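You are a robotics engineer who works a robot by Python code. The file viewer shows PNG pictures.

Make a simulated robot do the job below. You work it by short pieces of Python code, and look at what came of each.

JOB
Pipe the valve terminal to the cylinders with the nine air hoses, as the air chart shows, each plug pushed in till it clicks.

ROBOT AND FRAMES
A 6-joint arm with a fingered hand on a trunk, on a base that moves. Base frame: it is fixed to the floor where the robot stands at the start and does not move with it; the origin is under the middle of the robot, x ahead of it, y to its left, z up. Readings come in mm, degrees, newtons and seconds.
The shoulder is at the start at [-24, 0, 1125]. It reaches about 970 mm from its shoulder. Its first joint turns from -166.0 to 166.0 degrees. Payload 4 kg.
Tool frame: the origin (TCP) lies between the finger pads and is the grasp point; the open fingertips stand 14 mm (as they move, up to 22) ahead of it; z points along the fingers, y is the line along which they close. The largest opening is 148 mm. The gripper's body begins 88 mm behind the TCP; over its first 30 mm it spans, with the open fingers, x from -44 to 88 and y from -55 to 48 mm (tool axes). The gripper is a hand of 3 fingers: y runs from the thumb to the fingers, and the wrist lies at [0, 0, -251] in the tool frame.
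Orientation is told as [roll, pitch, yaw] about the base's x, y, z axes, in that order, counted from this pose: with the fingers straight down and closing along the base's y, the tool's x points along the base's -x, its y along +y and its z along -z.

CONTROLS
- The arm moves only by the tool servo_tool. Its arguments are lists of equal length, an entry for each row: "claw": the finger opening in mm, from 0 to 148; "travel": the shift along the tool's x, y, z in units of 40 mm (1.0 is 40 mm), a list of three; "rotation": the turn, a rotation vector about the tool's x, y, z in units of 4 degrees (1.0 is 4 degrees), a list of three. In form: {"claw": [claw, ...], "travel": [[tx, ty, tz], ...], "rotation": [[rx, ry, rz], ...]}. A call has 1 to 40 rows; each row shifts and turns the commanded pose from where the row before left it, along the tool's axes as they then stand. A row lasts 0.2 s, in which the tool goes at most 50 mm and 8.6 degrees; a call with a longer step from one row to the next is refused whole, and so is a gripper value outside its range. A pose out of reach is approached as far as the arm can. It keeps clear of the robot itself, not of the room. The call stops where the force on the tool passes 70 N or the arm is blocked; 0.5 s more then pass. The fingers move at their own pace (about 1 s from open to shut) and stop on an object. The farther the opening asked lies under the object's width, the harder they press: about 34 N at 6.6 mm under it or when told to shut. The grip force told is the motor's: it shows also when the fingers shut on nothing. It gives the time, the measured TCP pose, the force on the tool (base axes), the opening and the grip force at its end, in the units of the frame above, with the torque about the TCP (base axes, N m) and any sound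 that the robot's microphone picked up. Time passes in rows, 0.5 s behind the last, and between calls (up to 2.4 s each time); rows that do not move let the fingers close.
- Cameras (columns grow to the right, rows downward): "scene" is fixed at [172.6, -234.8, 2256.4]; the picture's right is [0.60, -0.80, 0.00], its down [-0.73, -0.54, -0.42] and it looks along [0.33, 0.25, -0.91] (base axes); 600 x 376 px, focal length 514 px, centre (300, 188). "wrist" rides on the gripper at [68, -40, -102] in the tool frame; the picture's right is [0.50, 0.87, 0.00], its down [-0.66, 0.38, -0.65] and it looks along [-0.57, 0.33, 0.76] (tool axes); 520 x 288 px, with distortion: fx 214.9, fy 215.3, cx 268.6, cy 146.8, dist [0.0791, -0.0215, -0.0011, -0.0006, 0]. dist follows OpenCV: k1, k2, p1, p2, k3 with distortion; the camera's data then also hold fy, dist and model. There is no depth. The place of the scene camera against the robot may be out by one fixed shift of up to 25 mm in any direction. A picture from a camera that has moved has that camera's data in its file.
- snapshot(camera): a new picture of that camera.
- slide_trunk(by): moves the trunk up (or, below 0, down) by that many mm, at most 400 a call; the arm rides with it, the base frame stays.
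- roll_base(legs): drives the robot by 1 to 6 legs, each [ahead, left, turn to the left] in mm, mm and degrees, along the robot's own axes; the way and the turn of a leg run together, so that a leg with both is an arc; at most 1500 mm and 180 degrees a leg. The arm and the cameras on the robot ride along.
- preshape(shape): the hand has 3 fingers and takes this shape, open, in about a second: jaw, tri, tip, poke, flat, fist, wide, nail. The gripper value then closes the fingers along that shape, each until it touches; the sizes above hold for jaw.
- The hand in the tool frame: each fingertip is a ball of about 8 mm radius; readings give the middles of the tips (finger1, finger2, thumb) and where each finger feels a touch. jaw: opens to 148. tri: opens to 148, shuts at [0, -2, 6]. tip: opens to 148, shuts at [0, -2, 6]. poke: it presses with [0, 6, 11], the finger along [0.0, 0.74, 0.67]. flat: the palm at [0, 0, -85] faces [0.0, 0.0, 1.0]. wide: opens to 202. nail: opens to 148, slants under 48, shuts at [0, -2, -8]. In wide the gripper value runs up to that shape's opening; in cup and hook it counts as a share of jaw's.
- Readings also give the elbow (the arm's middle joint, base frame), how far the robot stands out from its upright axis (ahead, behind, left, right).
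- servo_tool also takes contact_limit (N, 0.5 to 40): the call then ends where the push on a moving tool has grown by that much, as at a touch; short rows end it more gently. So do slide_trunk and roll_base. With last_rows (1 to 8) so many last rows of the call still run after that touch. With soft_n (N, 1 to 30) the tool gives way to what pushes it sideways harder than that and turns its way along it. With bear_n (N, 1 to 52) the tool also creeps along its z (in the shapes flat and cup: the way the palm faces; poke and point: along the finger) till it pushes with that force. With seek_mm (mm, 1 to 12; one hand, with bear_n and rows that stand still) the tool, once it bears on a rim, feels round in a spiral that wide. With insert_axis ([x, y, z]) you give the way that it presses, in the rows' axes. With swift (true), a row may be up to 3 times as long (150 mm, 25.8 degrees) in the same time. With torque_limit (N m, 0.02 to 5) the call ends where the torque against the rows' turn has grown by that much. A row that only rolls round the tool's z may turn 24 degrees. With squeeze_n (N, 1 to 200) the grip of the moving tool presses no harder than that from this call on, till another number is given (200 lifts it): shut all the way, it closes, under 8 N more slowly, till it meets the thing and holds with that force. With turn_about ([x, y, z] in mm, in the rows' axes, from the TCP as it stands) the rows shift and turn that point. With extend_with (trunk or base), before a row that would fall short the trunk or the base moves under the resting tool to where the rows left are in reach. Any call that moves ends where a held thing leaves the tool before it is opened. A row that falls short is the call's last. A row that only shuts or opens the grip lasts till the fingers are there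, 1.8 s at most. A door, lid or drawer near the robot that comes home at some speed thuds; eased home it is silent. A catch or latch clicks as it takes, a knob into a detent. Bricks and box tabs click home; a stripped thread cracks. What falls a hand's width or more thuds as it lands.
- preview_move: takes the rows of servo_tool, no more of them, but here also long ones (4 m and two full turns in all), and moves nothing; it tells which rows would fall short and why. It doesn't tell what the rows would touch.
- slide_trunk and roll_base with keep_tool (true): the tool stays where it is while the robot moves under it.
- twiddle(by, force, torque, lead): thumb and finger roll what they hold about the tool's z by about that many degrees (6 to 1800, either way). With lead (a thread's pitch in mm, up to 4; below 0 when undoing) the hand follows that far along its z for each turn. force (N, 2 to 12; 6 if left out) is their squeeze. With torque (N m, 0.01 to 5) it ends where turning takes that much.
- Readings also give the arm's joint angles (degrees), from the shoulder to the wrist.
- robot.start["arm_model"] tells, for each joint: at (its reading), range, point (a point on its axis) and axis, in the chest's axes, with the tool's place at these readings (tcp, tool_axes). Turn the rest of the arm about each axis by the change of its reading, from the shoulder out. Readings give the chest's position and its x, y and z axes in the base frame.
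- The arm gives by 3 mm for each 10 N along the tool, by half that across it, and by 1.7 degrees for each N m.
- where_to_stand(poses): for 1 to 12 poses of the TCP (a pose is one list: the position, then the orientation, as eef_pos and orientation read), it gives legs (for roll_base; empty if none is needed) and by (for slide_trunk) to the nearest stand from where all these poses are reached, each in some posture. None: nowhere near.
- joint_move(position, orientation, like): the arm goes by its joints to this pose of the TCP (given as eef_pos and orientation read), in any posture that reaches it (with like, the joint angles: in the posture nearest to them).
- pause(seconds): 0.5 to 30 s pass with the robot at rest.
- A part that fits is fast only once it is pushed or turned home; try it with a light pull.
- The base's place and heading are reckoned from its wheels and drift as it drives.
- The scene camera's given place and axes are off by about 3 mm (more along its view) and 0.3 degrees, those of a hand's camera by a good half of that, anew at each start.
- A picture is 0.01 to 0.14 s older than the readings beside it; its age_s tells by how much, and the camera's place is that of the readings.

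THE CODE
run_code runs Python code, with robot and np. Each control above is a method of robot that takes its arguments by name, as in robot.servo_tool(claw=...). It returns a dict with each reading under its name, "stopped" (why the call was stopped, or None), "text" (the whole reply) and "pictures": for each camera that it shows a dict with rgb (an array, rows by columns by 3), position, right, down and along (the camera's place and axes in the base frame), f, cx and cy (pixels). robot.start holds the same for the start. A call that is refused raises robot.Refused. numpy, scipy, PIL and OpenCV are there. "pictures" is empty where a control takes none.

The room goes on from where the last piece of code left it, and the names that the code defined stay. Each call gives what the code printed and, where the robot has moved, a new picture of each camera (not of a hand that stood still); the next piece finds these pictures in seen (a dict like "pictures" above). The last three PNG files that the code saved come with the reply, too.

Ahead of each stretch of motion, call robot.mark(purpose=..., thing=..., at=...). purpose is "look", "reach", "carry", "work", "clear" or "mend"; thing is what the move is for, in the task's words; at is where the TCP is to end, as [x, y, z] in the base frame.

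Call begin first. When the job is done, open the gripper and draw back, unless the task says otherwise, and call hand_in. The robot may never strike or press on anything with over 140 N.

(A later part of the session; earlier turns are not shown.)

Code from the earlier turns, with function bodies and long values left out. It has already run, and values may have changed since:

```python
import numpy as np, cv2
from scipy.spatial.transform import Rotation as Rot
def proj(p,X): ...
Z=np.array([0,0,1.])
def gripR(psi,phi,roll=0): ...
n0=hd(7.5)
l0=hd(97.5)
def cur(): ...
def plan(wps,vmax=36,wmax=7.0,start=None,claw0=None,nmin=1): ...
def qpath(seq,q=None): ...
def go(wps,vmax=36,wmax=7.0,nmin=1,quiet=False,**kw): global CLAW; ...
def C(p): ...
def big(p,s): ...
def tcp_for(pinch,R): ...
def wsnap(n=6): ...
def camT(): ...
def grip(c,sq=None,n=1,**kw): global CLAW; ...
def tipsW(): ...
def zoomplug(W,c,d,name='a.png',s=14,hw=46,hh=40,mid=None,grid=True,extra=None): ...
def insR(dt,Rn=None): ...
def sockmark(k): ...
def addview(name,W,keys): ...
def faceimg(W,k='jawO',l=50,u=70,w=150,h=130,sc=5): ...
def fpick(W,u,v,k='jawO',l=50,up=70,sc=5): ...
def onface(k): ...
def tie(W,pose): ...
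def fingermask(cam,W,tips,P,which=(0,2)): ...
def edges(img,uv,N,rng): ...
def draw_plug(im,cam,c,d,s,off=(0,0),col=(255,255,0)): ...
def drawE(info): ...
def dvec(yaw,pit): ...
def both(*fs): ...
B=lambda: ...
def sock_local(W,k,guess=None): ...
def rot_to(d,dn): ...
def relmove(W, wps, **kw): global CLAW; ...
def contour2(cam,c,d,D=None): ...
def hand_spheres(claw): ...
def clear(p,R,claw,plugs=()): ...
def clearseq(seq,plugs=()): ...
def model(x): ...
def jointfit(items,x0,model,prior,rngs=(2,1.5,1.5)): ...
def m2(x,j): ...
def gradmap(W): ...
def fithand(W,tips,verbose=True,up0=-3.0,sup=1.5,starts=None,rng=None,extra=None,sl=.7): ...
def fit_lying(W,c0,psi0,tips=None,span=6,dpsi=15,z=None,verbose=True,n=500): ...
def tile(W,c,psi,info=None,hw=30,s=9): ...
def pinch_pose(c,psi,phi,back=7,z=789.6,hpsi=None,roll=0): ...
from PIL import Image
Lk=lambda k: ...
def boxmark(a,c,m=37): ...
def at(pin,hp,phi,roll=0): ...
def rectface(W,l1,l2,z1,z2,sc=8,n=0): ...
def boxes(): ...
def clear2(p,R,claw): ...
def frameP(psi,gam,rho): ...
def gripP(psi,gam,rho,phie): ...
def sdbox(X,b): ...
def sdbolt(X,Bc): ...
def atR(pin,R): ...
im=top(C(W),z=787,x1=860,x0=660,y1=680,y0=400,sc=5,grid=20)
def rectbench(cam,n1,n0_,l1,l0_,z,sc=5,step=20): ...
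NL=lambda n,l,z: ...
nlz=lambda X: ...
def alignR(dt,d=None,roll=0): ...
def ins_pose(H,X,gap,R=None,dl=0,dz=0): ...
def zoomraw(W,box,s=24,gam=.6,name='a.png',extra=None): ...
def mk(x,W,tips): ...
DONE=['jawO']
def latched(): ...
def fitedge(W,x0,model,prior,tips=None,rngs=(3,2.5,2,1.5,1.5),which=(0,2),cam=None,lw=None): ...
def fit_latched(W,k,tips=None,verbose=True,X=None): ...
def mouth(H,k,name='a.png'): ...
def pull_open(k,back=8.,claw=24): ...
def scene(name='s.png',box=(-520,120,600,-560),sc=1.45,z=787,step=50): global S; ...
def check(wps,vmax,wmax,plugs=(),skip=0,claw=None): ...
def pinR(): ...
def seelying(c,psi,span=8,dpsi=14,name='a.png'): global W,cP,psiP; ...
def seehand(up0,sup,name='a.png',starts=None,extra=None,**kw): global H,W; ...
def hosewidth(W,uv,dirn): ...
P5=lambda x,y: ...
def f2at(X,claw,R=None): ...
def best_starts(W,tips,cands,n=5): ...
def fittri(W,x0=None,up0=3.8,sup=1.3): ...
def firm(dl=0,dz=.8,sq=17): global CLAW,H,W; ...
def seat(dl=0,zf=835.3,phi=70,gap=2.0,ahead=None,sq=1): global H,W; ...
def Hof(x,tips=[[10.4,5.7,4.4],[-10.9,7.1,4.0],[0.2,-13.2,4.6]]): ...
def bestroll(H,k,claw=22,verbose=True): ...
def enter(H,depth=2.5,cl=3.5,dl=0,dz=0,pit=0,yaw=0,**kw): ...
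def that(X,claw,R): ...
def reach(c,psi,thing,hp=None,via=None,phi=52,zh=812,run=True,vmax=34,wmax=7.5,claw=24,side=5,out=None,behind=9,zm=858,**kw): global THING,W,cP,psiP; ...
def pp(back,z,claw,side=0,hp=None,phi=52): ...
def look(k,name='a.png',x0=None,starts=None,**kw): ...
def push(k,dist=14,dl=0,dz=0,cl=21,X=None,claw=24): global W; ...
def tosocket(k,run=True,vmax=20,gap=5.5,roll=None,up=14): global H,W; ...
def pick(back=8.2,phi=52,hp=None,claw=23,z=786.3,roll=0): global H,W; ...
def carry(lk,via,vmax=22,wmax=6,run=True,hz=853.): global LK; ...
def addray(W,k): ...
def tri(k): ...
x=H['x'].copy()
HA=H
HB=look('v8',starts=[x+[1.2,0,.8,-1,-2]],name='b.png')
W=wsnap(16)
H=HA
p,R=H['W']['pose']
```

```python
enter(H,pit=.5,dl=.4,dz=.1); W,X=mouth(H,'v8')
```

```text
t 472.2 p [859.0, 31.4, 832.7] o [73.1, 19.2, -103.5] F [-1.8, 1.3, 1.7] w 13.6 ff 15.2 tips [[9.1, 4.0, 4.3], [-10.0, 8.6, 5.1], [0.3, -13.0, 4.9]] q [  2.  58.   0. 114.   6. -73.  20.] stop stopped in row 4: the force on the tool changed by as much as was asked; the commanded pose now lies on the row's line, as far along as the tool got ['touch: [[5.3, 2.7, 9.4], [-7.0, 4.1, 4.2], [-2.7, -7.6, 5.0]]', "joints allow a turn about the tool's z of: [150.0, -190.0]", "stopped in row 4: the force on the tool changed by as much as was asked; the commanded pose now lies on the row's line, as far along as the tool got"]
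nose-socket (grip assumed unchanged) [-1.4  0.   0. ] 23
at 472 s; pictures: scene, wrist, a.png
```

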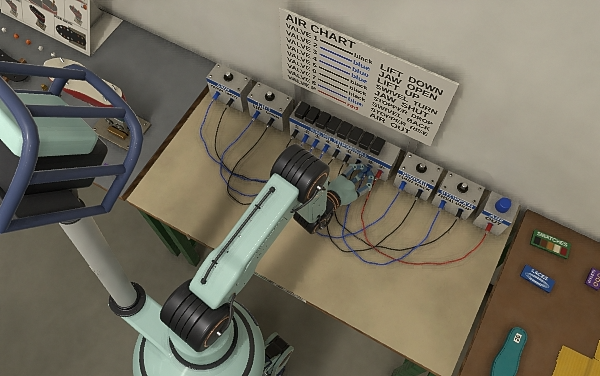

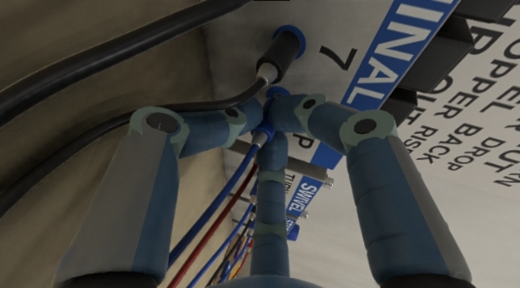

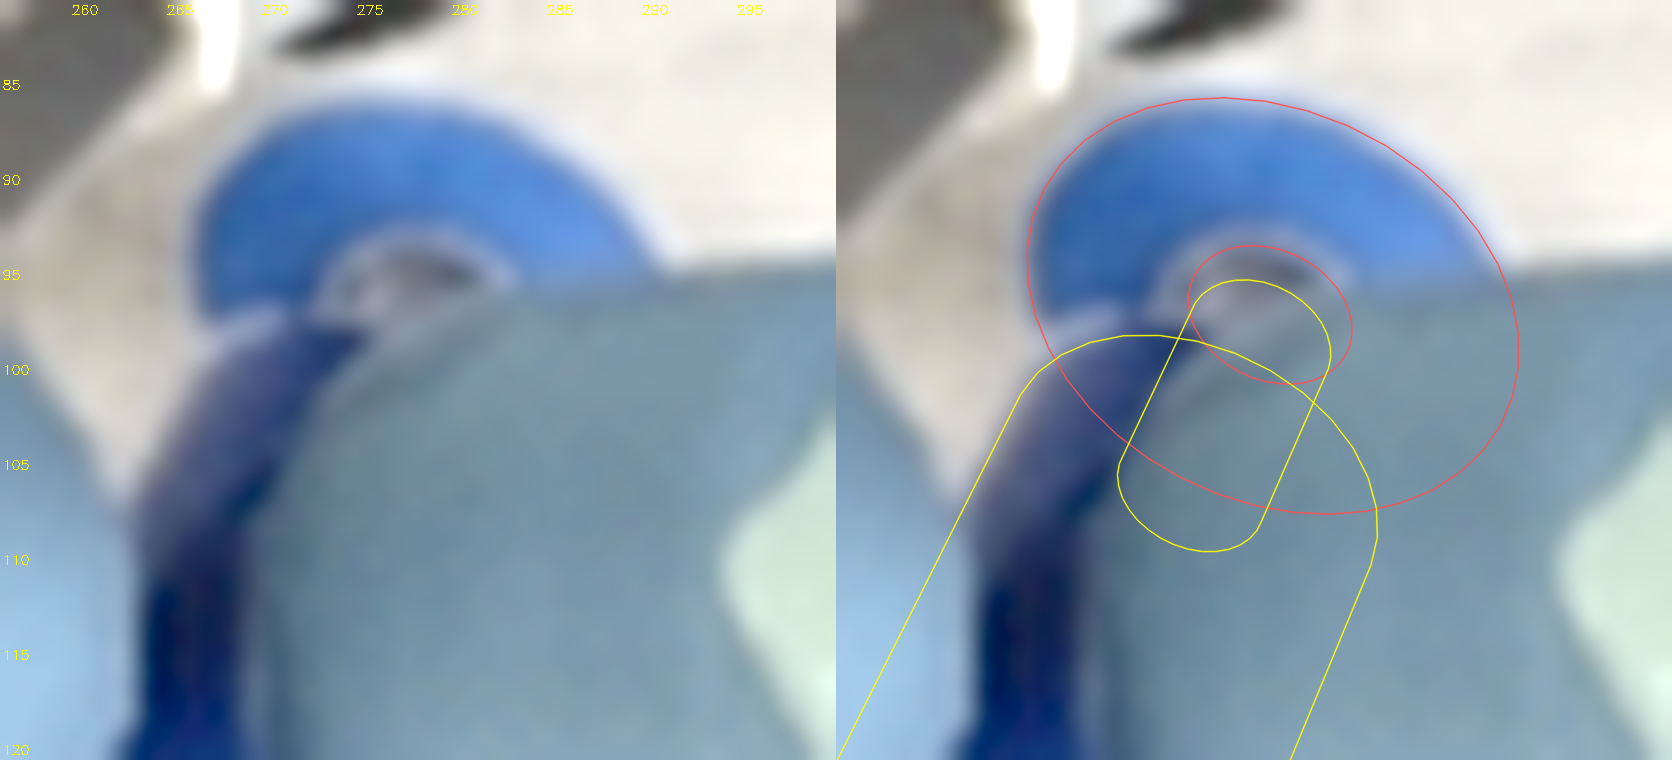

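```python
ok=push('v8',X=X,dist=13.5,cl=19,dl=.8,dz=1.0,claw=21); print(ok)
if ok: scene()
```

```text
t 473.8 p [868.6, 33.8, 834.2] o [73.1, 19.6, -103.4] F [-9.1, -0.9, -0.2] w 13.5 ff 16.9 tips [[9.1, 4.0, 4.3], [-10.0, 8.6, 5.1], [0.3, -13.0, 4.9]] q [  1.  58.   0. 112.   6. -72.  20.] stop None ['touch: [[4.2, 2.9, 9.1], [-6.2, 3.8, 4.6], [-1.6, -8.5, 4.4]]', "joints allow a turn about the tool's z of: [150.0, -190.0]", 'heard: snap']
advanced [9.8 1.1 1.5] snap True
t 475.0 p [866.7, 32.8, 834.1] o [73.2, 19.6, -103.2] F [4.3, 0.9, -0.9] w 12.6 ff 17.0 tips [[9.1, 4.0, 4.3], [-10.5, 9.3, 5.1], [0.3, -13.0, 4.9]] q [  2.  58.   0. 112.   6. -72.  20.] stop None ['touch: [[5.1, 2.0, 7.7], [-7.3, 5.3, 4.9], [-3.1, -8.1, 4.7]]', "joints allow a turn about the tool's z of: [150.0, -190.0]"]
pull 4.4 N, moved -2.0
t 476.5 p [866.3, 32.5, 834.3] o [73.1, 19.6, -103.3] F [0.1, 0.4, 0.6] w 22.0 ff 0.1 tips [[17.0, 9.7, 6.1], [-17.1, 9.4, 5.6], [-0.1, -20.4, 5.9]] q [  2.  58.   0. 112.   6. -72.  20.] stop None ['mean force: [0.24, 0.26, 0.75]', "joints allow a turn about the tool's z of: [150.0, -190.0]"]
True
at 477 s; pictures: scene, wrist, s.png
```

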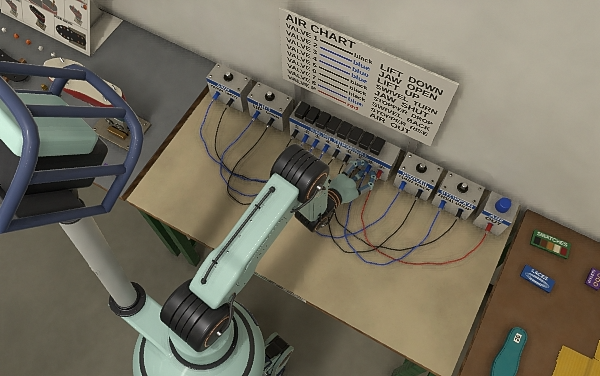

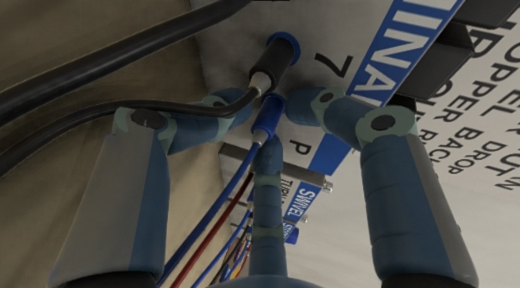

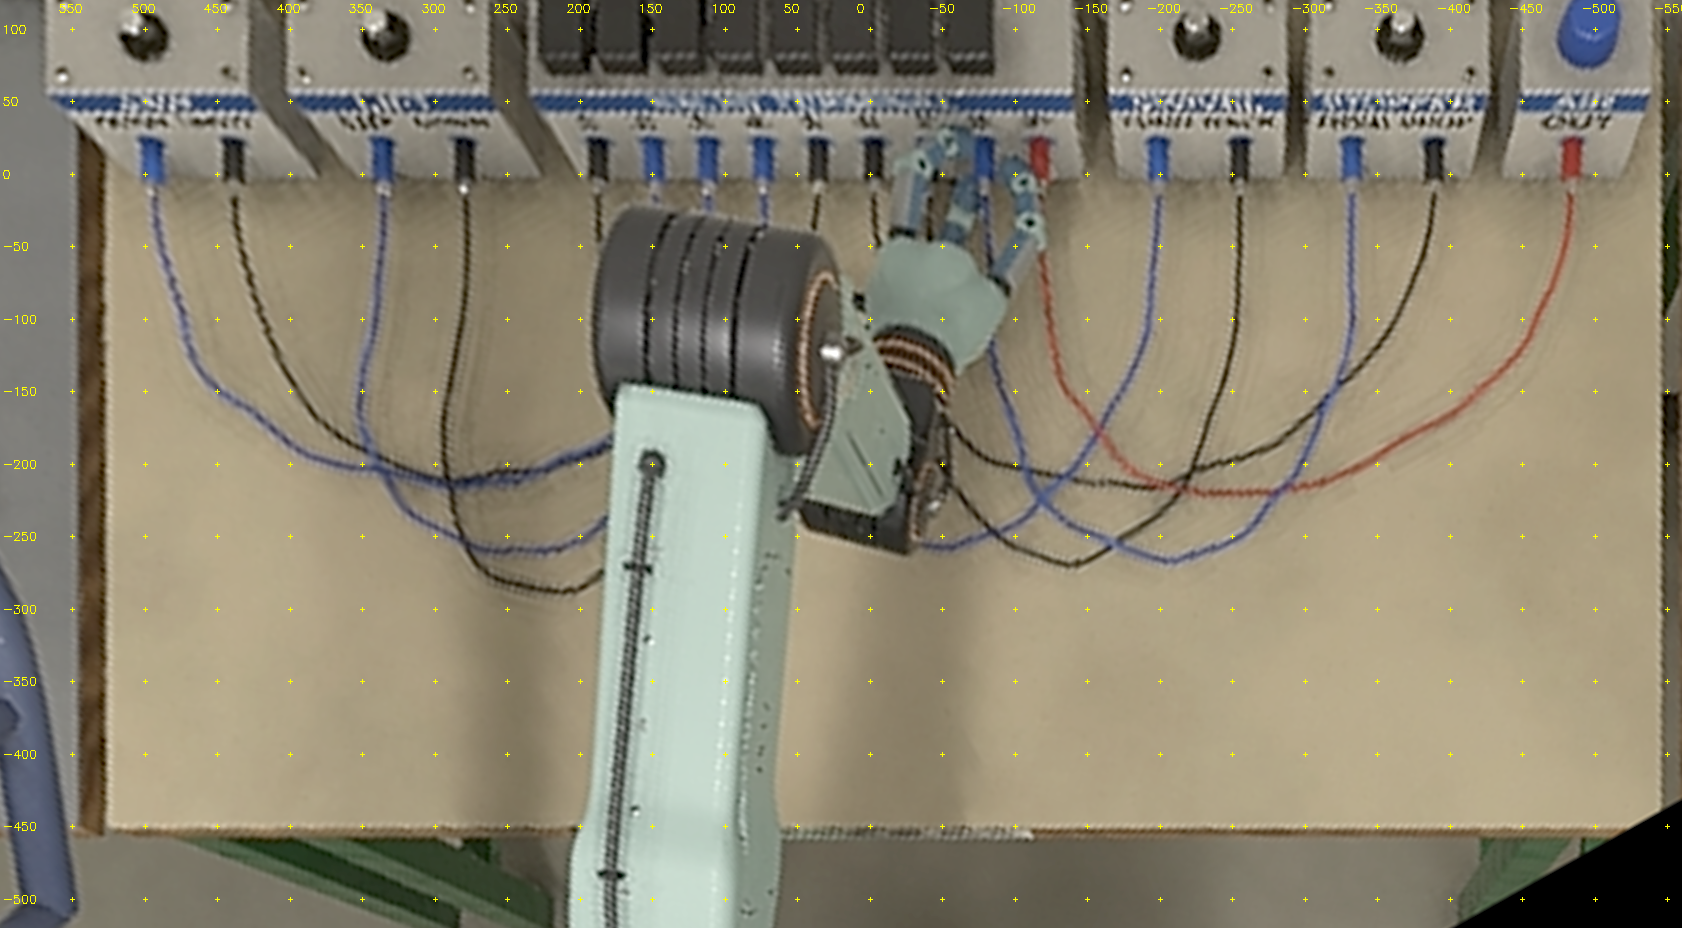

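```python
p,R=cur(); print(nlz(p), nlz(tipsW()))
```

```text
[-23.1 -80.4 834.3] [[ -10.2  -70.9  847.1]
 [ -22.1 -100.7  835.5]
 [ -20.8  -73.7  814.3]]
at 477 s; pictures: none, as the robot has not moved
```

```python
S,N=hand_spheres(21); Xs=S[:,:3]@R.T+p
import collections
g=collections.OrderedDict()
for x_,s_,n_ in zip(Xs,S,N): g.setdefault(n_,[]).append(np.r_[nlz(x_),s_[3]])
for k_,v in g.items(): print(k_,len(v),np.round(v[0]),np.round(v[-1]))
W=wsnap(6); cam=C(W)
im=Image.fromarray(np.clip(W['rgb'],0,255).astype(np.uint8)).resize((1560,864),Image.BICUBIC); dr=ImageDraw.Draw(im)
def hosemodel(l_,drift=0):
    ns=np.linspace(-36,-200,42); t=np.clip((-36-ns)/150,0,1); z=830-(830-783.5)*(3*t**2-2*t**3)
    return np.array([NL(n_,l_+drift*((-36-n_)/164)**2,z_) for n_,z_ in zip(ns,z)])
for l_,d_ in [(Lk('v7'),-10),(Lk('v6'),-50),(Lk('v8'),-25),(Lk('vP'),-40)]:
    for X_ in hosemodel(l_,d_):
        u=proj(cam,X_)*3; dr.ellipse([u[0]-3,u[1]-3,u[0]+3,u[1]+3],fill=(255,255,0))
im.save('a.png')
```

```text
f10 2 [-11. -72. 846.   9.] [-12. -70. 848.   9.]
f11 5 [-14. -69. 850.  10.] [-24. -61. 859.  10.]
f12 5 [-27. -59. 861.  10.] [-41. -45. 879.  12.]
f13 5 [-45. -42. 883.  12.] [-83. -40. 883.  13.]
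f20 2 [ -21. -100.  836.    9.] [ -24. -101.  837.    9.]
f21 5 [ -27. -101.  837.   10.] [ -41. -105.  842.   10.]
f22 5 [ -44. -106.  844.   10.] [ -68. -116.  852.   12.]
f23 5 [ -74. -118.  854.   12.] [-104.  -96.  862.   13.]
th0 2 [-20. -74. 816.   9.] [-23. -73. 815.   9.]
th1 5 [-26. -72. 815.  10.] [-39. -66. 812.  10.]
th2 5 [-43. -64. 811.  10.] [-65. -52. 803.  12.]
th3 5 [-71. -49. 801.  12.] [-102.  -46.  823.   13.]
palm 54 [-97. -22. 873.   8.] [-132.  -10.  870.    8.]
flange 2 [-172.  -41.  878.   42.] [-209.  -31.  889.   42.]
wrist 1 [-256.  -18.  903.   62.] [-256.  -18.  903.   62.]
cam 2 [-109.   26.  852.   19.] [-123.   11.  857.   12.]
Traceback (most recent call last):
  File "code279", line 7, in <module>
    im=Image.fromarray(np.clip(W['rgb'],0,255).astype(np.uint8)).resize((1560,864),Image.BICUBIC); dr=ImageDraw.Draw(im)
                                                                                                      ^^^^^^^^^
NameError: name 'ImageDraw' is not defined
at 477 s; pictures: none, as the robot has not moved
```

```python
p,R=cur()
def off(n,l,z): return p+B()@np.array([n,l,z],float)
wps=[(off(-17,2,2),R,21),(off(-30,5,13),R,21),(off(-44,6,48),R,21),(off(-95,6,100),R,36),(off(-260,6,135),R,70)]
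ok=check(wps,26,6,latched())
seq,st_=plan(wps,26,6); print([np.round((a-p)@B()).tolist() for a,b,c in seq])
for a,b,c in seq[:5]:
    cc=clear(a,b,c,latched()); print(min((v[0],k,v[1]) for k,v in cc.items() if k[0]=='p'))
```

```text
path rows 14 ikerr 85.128 j5max -74 dq 14 q end [  28.   57.  147.  -35. -115.    8.] box (15.8, 'f10', 0) table (9.7, 'th3', 0) plugs (2.9, 'f20', 0) NOT OK
[[-14.0, 2.0, 1.0], [-32.0, 5.0, 17.0], [-41.0, 6.0, 40.0], [-53.0, 6.0, 62.0], [-69.0, 6.0, 81.0], [-89.0, 6.0, 97.0], [-112.0, 6.0, 107.0], [-136.0, 6.0, 116.0], [-160.0, 6.0, 123.0], [-185.0, 6.0, 128.0], [-210.0, 6.0, 132.0], [-235.0, 6.0, 134.0], [-252.0, 6.0, 135.0], [-260.0, 6.0, 135.0]]
(np.float64(2.9), 'p17', 'f20')
(np.float64(12.2), 'p17', 'th0')
(np.float64(28.3), 'p17', 'th0')
(np.float64(50.9), 'p17', 'th0')
(np.float64(74.4), 'p17', 'th0')
at 477 s; pictures: none, as the robot has not moved
```

```python
for (n_,z_,Rf) in [(-230,110,gripR(7.5,45,-10)),(-260,100,gripR(7.5,40,0)),(-200,110,gripR(7.5,50,-20))]:
    Rm=Rot.from_rotvec(Rot.from_matrix(Rf@R.T).as_rotvec()*.25).as_matrix()@R
    wps=[(off(-17,2,2),R,21),(off(-30,5,13),R,21),(off(-44,6,48),R,21),(off(-95,6,88),Rm,36),(off(n_,6,z_),Rf,70)]
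    print(n_,z_,np.degrees(Rot.from_matrix(Rf@R.T).magnitude())); check(wps,26,6,latched())
```

```text
-230 110 36.492359560044676
path rows 13 ikerr 24.7324 j5max -30 dq 9 q end [ 15.  13. 147. -23. -30.  58.] box (15.1, 'f10', 0) table (9.6, 'th3', 0) plugs (2.9, 'f20', 0) NOT OK
-260 100 47.33719050822861
path rows 14 ikerr 22.3748 j5max -29 dq 13 q end [ 23.  13. 147. -53. -29.  85.] box (15.3, 'f10', 0) table (9.6, 'th3', 0) plugs (2.9, 'f20', 0) NOT OK
-200 110 25.78642864779317
path rows 11 ikerr 20.889 j5max -42 dq 8 q end [  8.  19. 147.  -0. -42.  36.] box (16.1, 'f10', 0) table (9.8, 'th3', 0) plugs (2.9, 'f20', 0) NOT OK
at 477 s; pictures: none, as the robot has not moved
```

```python
import io,contextlib
for n_ in (-130,-160,-190):
  for z_ in (90,130):
    for (phi_,ro_) in [(None,None),(45,-25),(35,-15),(25,-10)]:
        Rf=R if phi_ is None else gripR(7.5,phi_,ro_)
        Rm=Rot.from_rotvec(Rot.from_matrix(Rf@R.T).as_rotvec()*.25).as_matrix()@R
        wps=[(off(-17,2,2),R,21),(off(-30,5,13),R,21),(off(-44,6,48),R,21),(off(-75,6,z_*.8),Rm,36),(off(n_,6,z_),Rf,70)]
        seq,_=plan(wps,26,6); Q,E=qpath(seq)
        print(n_,z_,phi_,ro_,'rot',round(np.degrees(Rot.from_matrix(Rf@R.T).magnitude())),'err',round(E.max(),2),Q[-1].round())
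```

```text
-130 90 None None rot 0 err 0.0 [  4.  42. 142.   3. -86.  22.]
-130 90 45 -25 rot 27 err 0.0 [  0.  25. 137.  17. -41.  23.]
-130 90 35 -15 rot 41 err 0.0 [  3.  21. 131.  18. -18.  26.]
-130 90 25 -10 rot 52 err 0.0 [  4.  21. 124. 109.  -4. -64.]
-130 130 None None rot 0 err 0.0 [  5.  34. 144.   3. -80.  21.]
-130 130 45 -25 rot 27 err 0.0 [  0.  18. 138.  20. -35.  20.]
-130 130 35 -15 rot 41 err 0.0 [  3.  15. 131.  26. -12.  17.]
-130 130 25 -10 rot 52 err 0.0 [   4.   16.  123.  155.   -8. -110.]
-160 90 None None rot 0 err 0.0 [  6.  43. 146.   1. -91.  22.]
-160 90 45 -25 rot 27 err 0.0 [  1.  24. 143.  15. -45.  25.]
-160 90 35 -15 rot 41 err 0.0 [  4.  19. 137.  13. -21.  30.]
-160 90 25 -10 rot 52 err 0.0 [  5.  18. 129.  59.  -3. -14.]
-160 130 None None rot 0 err 12.97 [  6.  36. 147.   1. -85.  21.]
-160 130 45 -25 rot 27 err 0.0 [  1.  16. 143.  17. -38.  22.]
-160 130 35 -15 rot 41 err 0.0 [  4.  13. 136.  19. -15.  23.]
-160 130 25 -10 rot 52 err 0.0 [   5.   13.  128.  149.   -5. -104.]
-190 90 None None rot 0 err 20.4 [  8.  48. 147.  -1. -99.  21.]
-190 90 45 -25 rot 27 err 3.53 [  2.  23. 147.  14. -47.  26.]
-190 90 35 -15 rot 41 err 0.0 [  5.  17. 142.  10. -24.  32.]
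-190 90 25 -10 rot 52 err 0.0 [  6.  16. 135.  26.  -5.  18.]
-190 130 None None rot 0 err 39.13 [  8.  41. 147.  -1. -93.  21.]
-190 130 45 -25 rot 27 err 5.64 [  2.  14. 147.  16. -38.  22.]
-190 130 35 -15 rot 41 err 0.0 [  5.  10. 141.  14. -17.  28.]
-190 130 25 -10 rot 52 err 0.0 [  6.  10. 134. 136.  -3. -93.]
at 477 s; pictures: none, as the robot has not moved
```

```python
Rf=gripR(7.5,45,-25); Rm=Rot.from_rotvec(Rot.from_matrix(Rf@R.T).as_rotvec()*.25).as_matrix()@R
wps=[(off(-17,2,2),R,21),(off(-30,5,13),R,21),(off(-44,6,48),R,21),(off(-78,6,90),Rm,40),(off(-160,6,115),Rf,90)]
if check(wps,20,6,latched()):
    robot.mark(purpose='clear',thing='plug in VALVE 8: draw the hand back',at=[float(x) for x in wps[-1][0]])
    go(wps,vmax=20,wmax=6); scene()
    W=wsnap(8); Image.fromarray(np.clip(W['rgb'],0,255).astype(np.uint8)).resize((1560,864),Image.BICUBIC).save('a.png')
```

```text
path rows 13 ikerr 0.0 j5max -40 dq 6 q end [  1.  19. 143.  16. -40.  23.] box (12.2, 'f10', 0) table (9.1, 'th3', 0) plugs (2.0, 'f20', 0) OK
t 479.6 p [707.0, 18.4, 947.4] o [47.0, 20.2, -123.2] F [0.6, -0.6, -0.5] w 90.2 ff 0.1 tips [[45.6, 27.1, 5.9], [-45.6, 27.1, 5.3], [-0.9, -51.8, 5.7]] q [  1.  19.   0. 143.  16. -41.  23.] stop None ["joints allow a turn about the tool's z of: [150.0, -190.0]"]
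  err [ 0.1  0.8 -1.9] [ 0.1 -0.1 -0. ] rows 13
at 480 s; pictures: scene, wrist, s.png, a.png
```

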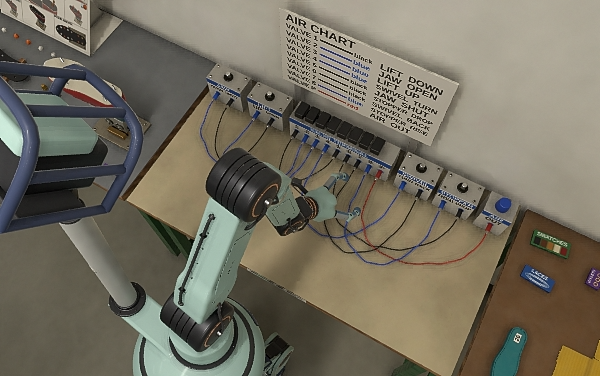

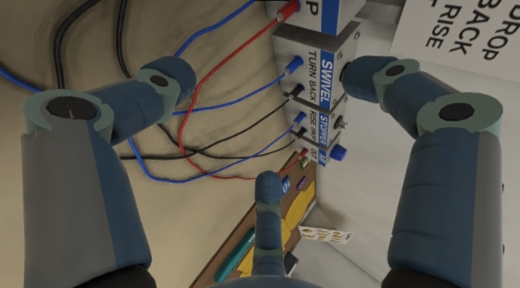

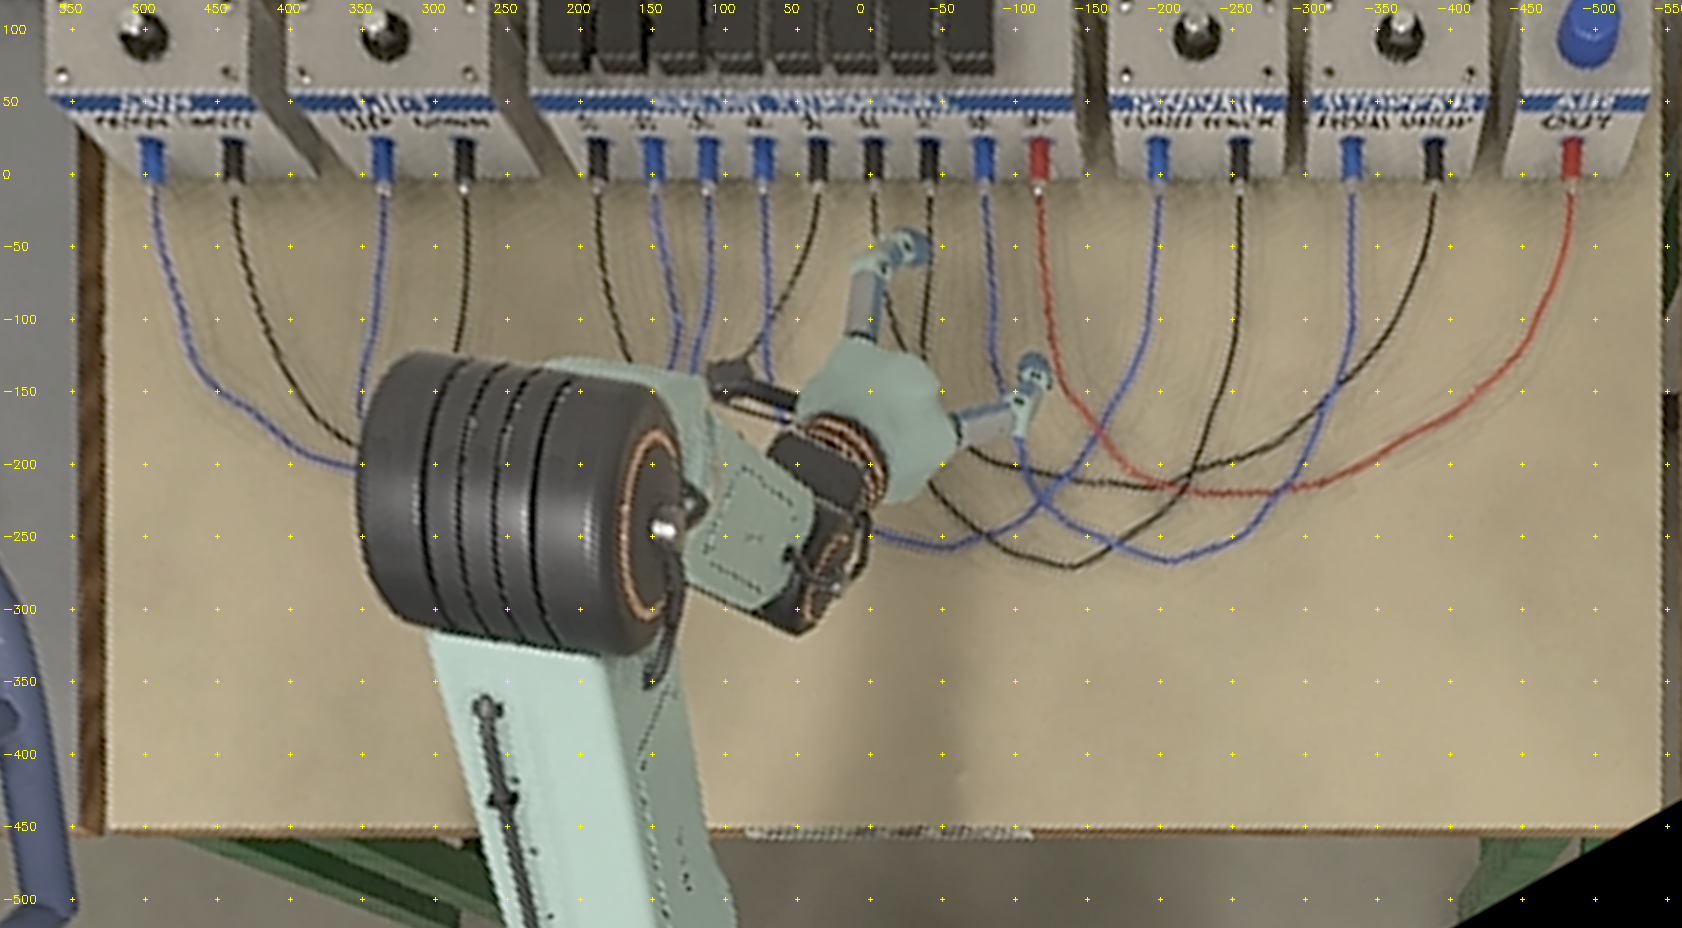

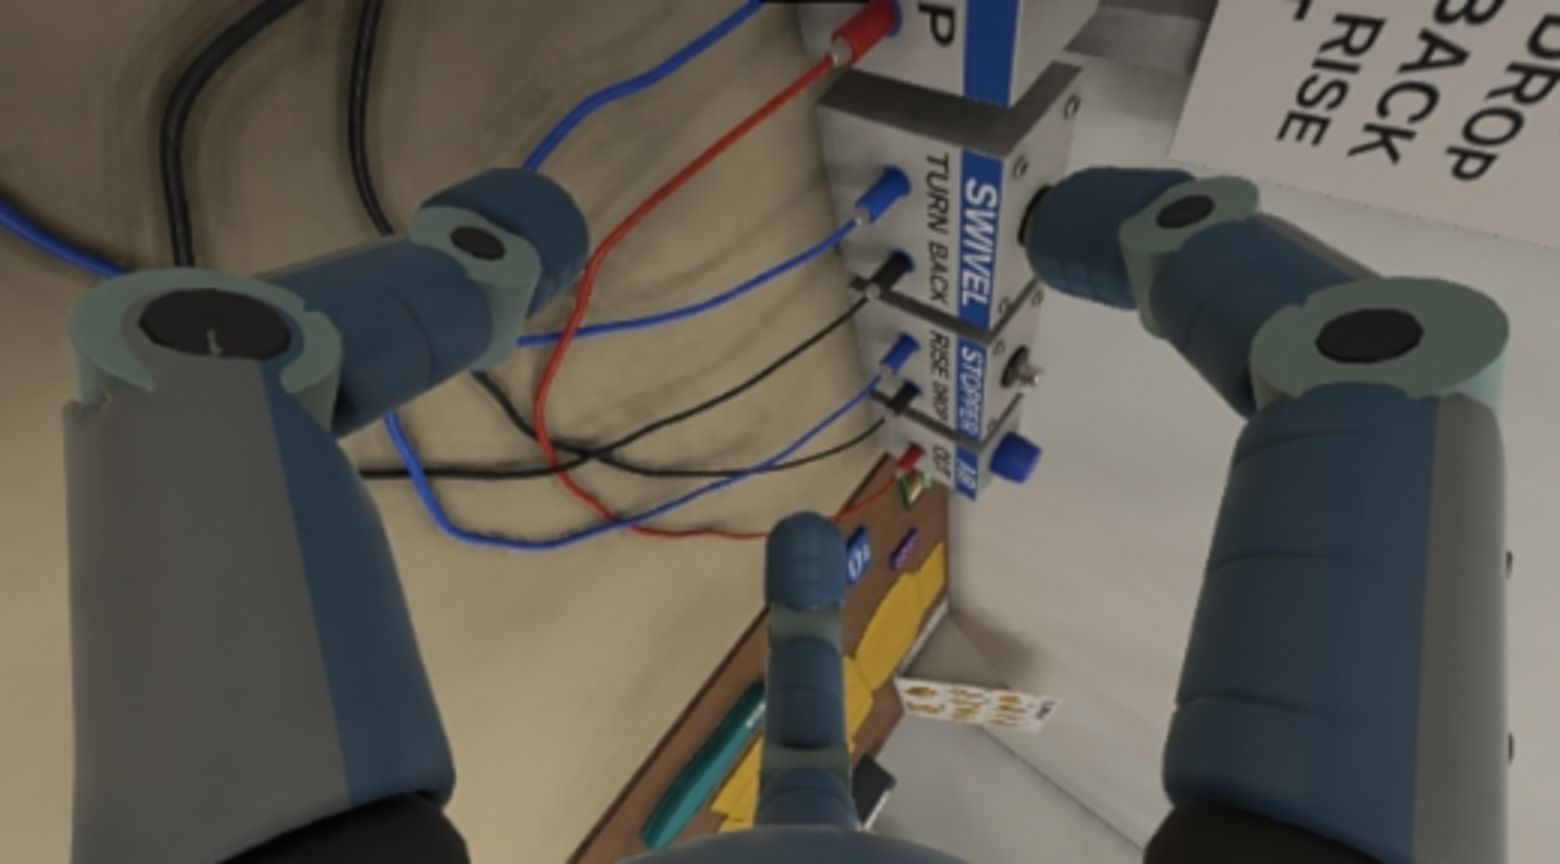

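```python
from PIL import ImageDraw
ims=[robot.snapshot(camera='scene') for _ in range(10)]
def rgbof(r): 
    return (r['pictures']['scene']['rgb'] if 'pictures' in r else r['rgb']).astype(float)
A=np.mean([rgbof(r) for r in ims],0)
Image.fromarray(A.astype(np.uint8)).crop((270,0,470,150)).resize((1400,1050),Image.LANCZOS).rotate(16,Image.BICUBIC).save('b.png')
Image.fromarray(A.astype(np.uint8)).crop((190,55,530,280)).resize((1700,1125),Image.LANCZOS).save('c.png')
cam=C(W); im=Image.fromarray(np.clip(W['rgb'],0,255).astype(np.uint8)).resize((1560,864),Image.BICUBIC); dr=ImageDraw.Draw(im)
for n_,l_ in [(-215,-45),(-240,-70),(-262,-105),(-270,-137),(-250,-180),(-200,-95),(-190,-70),(-257,-50),(-250,-10)]:
    for z_,col in [(785,(255,255,0)),(800,(0,255,0))]:
        u=proj(cam,NL(n_,l_,z_))*3; dr.ellipse([u[0]-4,u[1]-4,u[0]+4,u[1]+4],fill=col)
im.save('a.png')
print(len(DONE),sorted(DONE)); print(clear(*cur(),90,latched())['table'], nlz(tipsW()))
```

```text
18 ['jawO', 'jawS', 'liftD', 'liftU', 'out', 'stD', 'stR', 'swB', 'swT', 'v1', 'v2', 'v3', 'v4', 'v5', 'v6', 'v7', 'v8', 'vP']
(np.float64(118.1), 'th0') [[-141.2  -60.2  978. ]
 [-197.4 -125.   946.9]
 [-197.6  -43.1  907.9]]
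at 480 s; pictures: b.png, c.png, a.png
```

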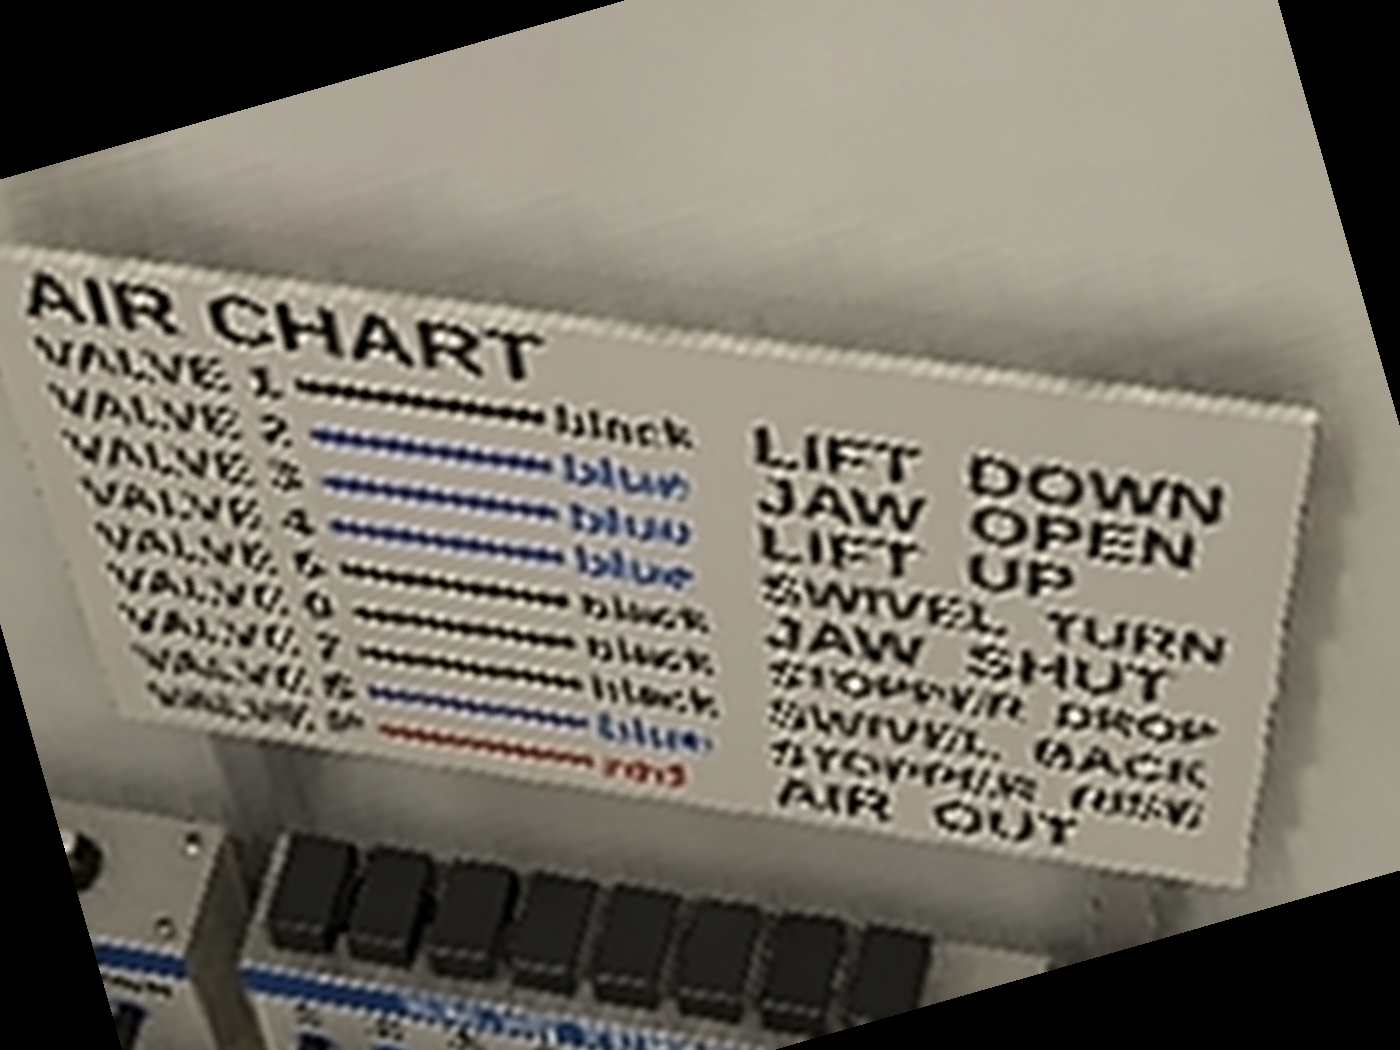

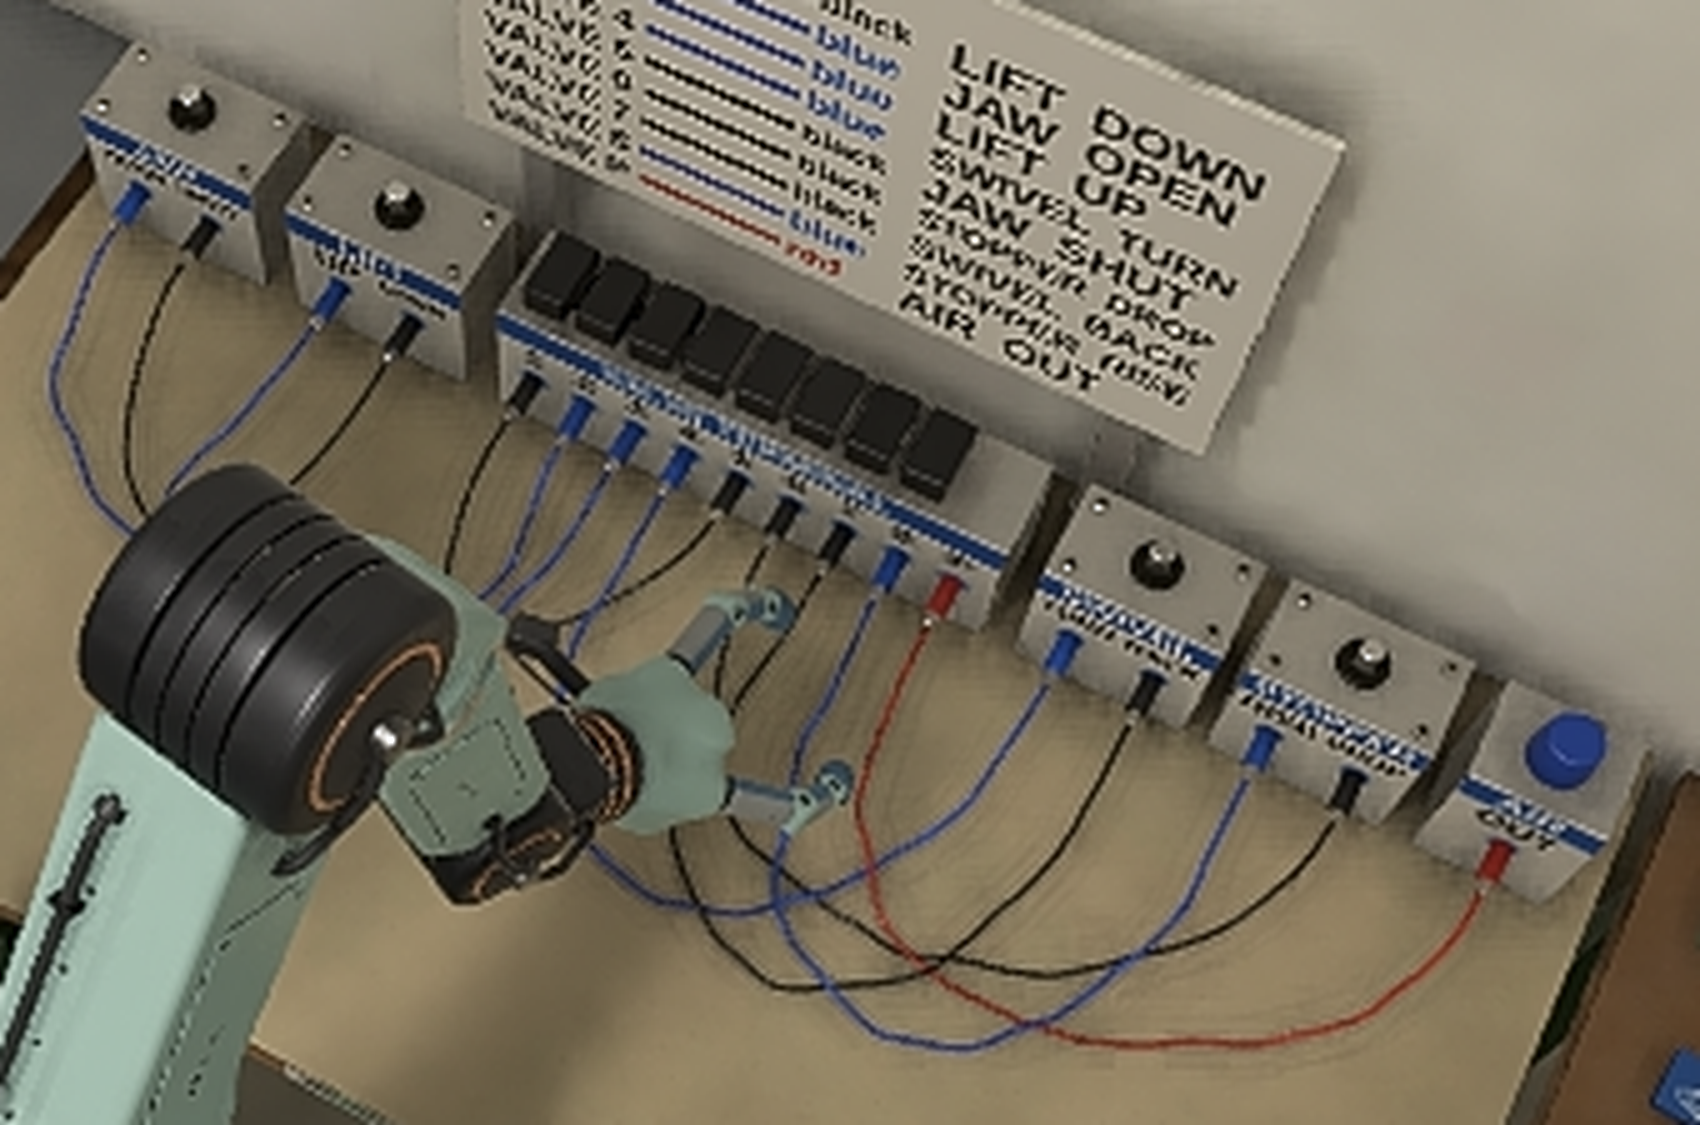

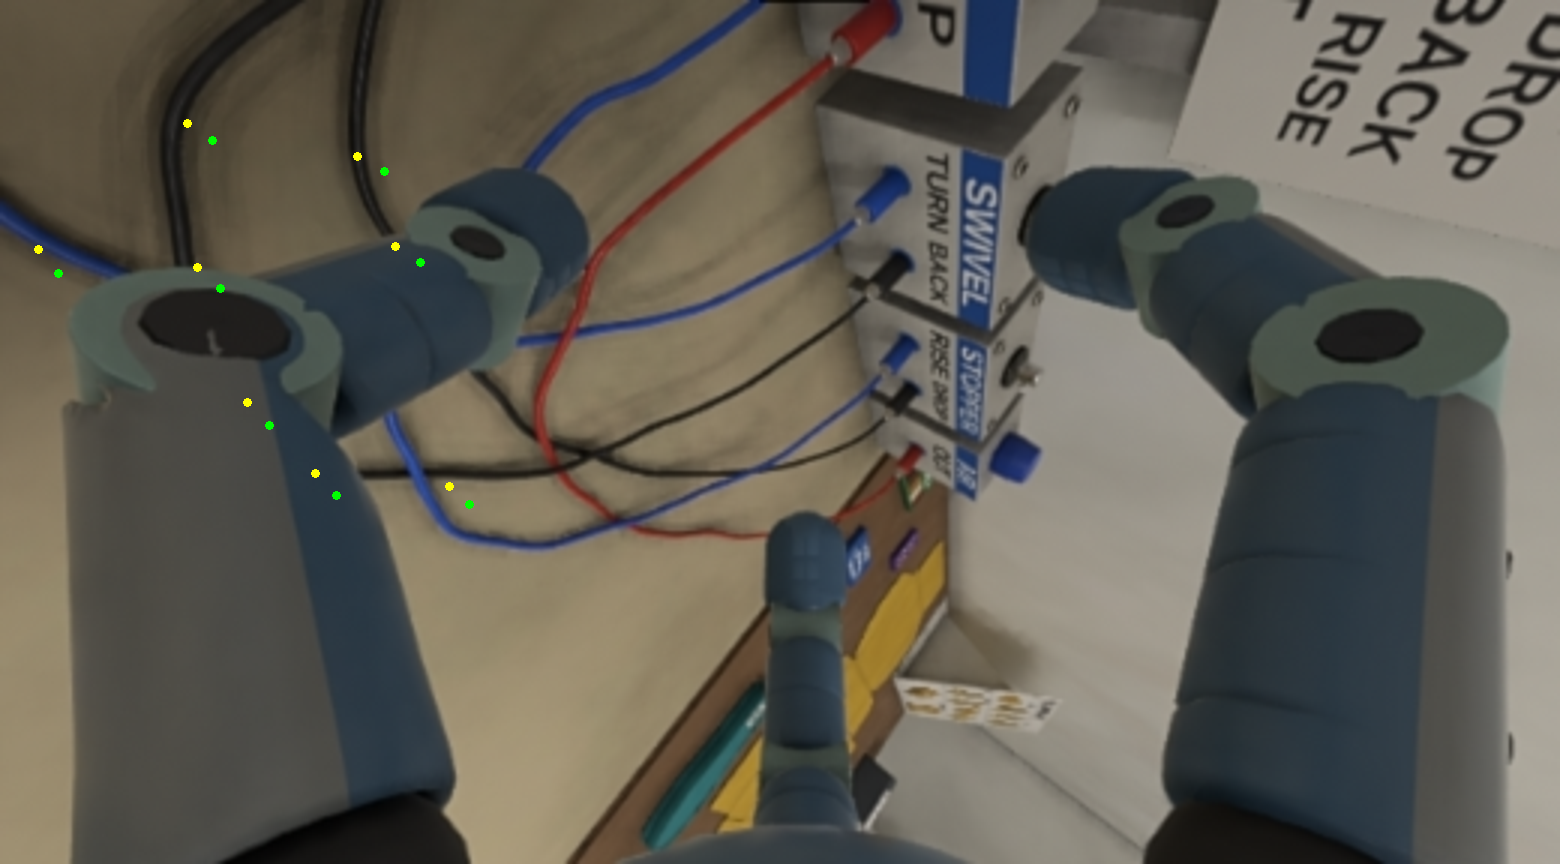

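Request:
hand_in()

```text
Handed in.
```

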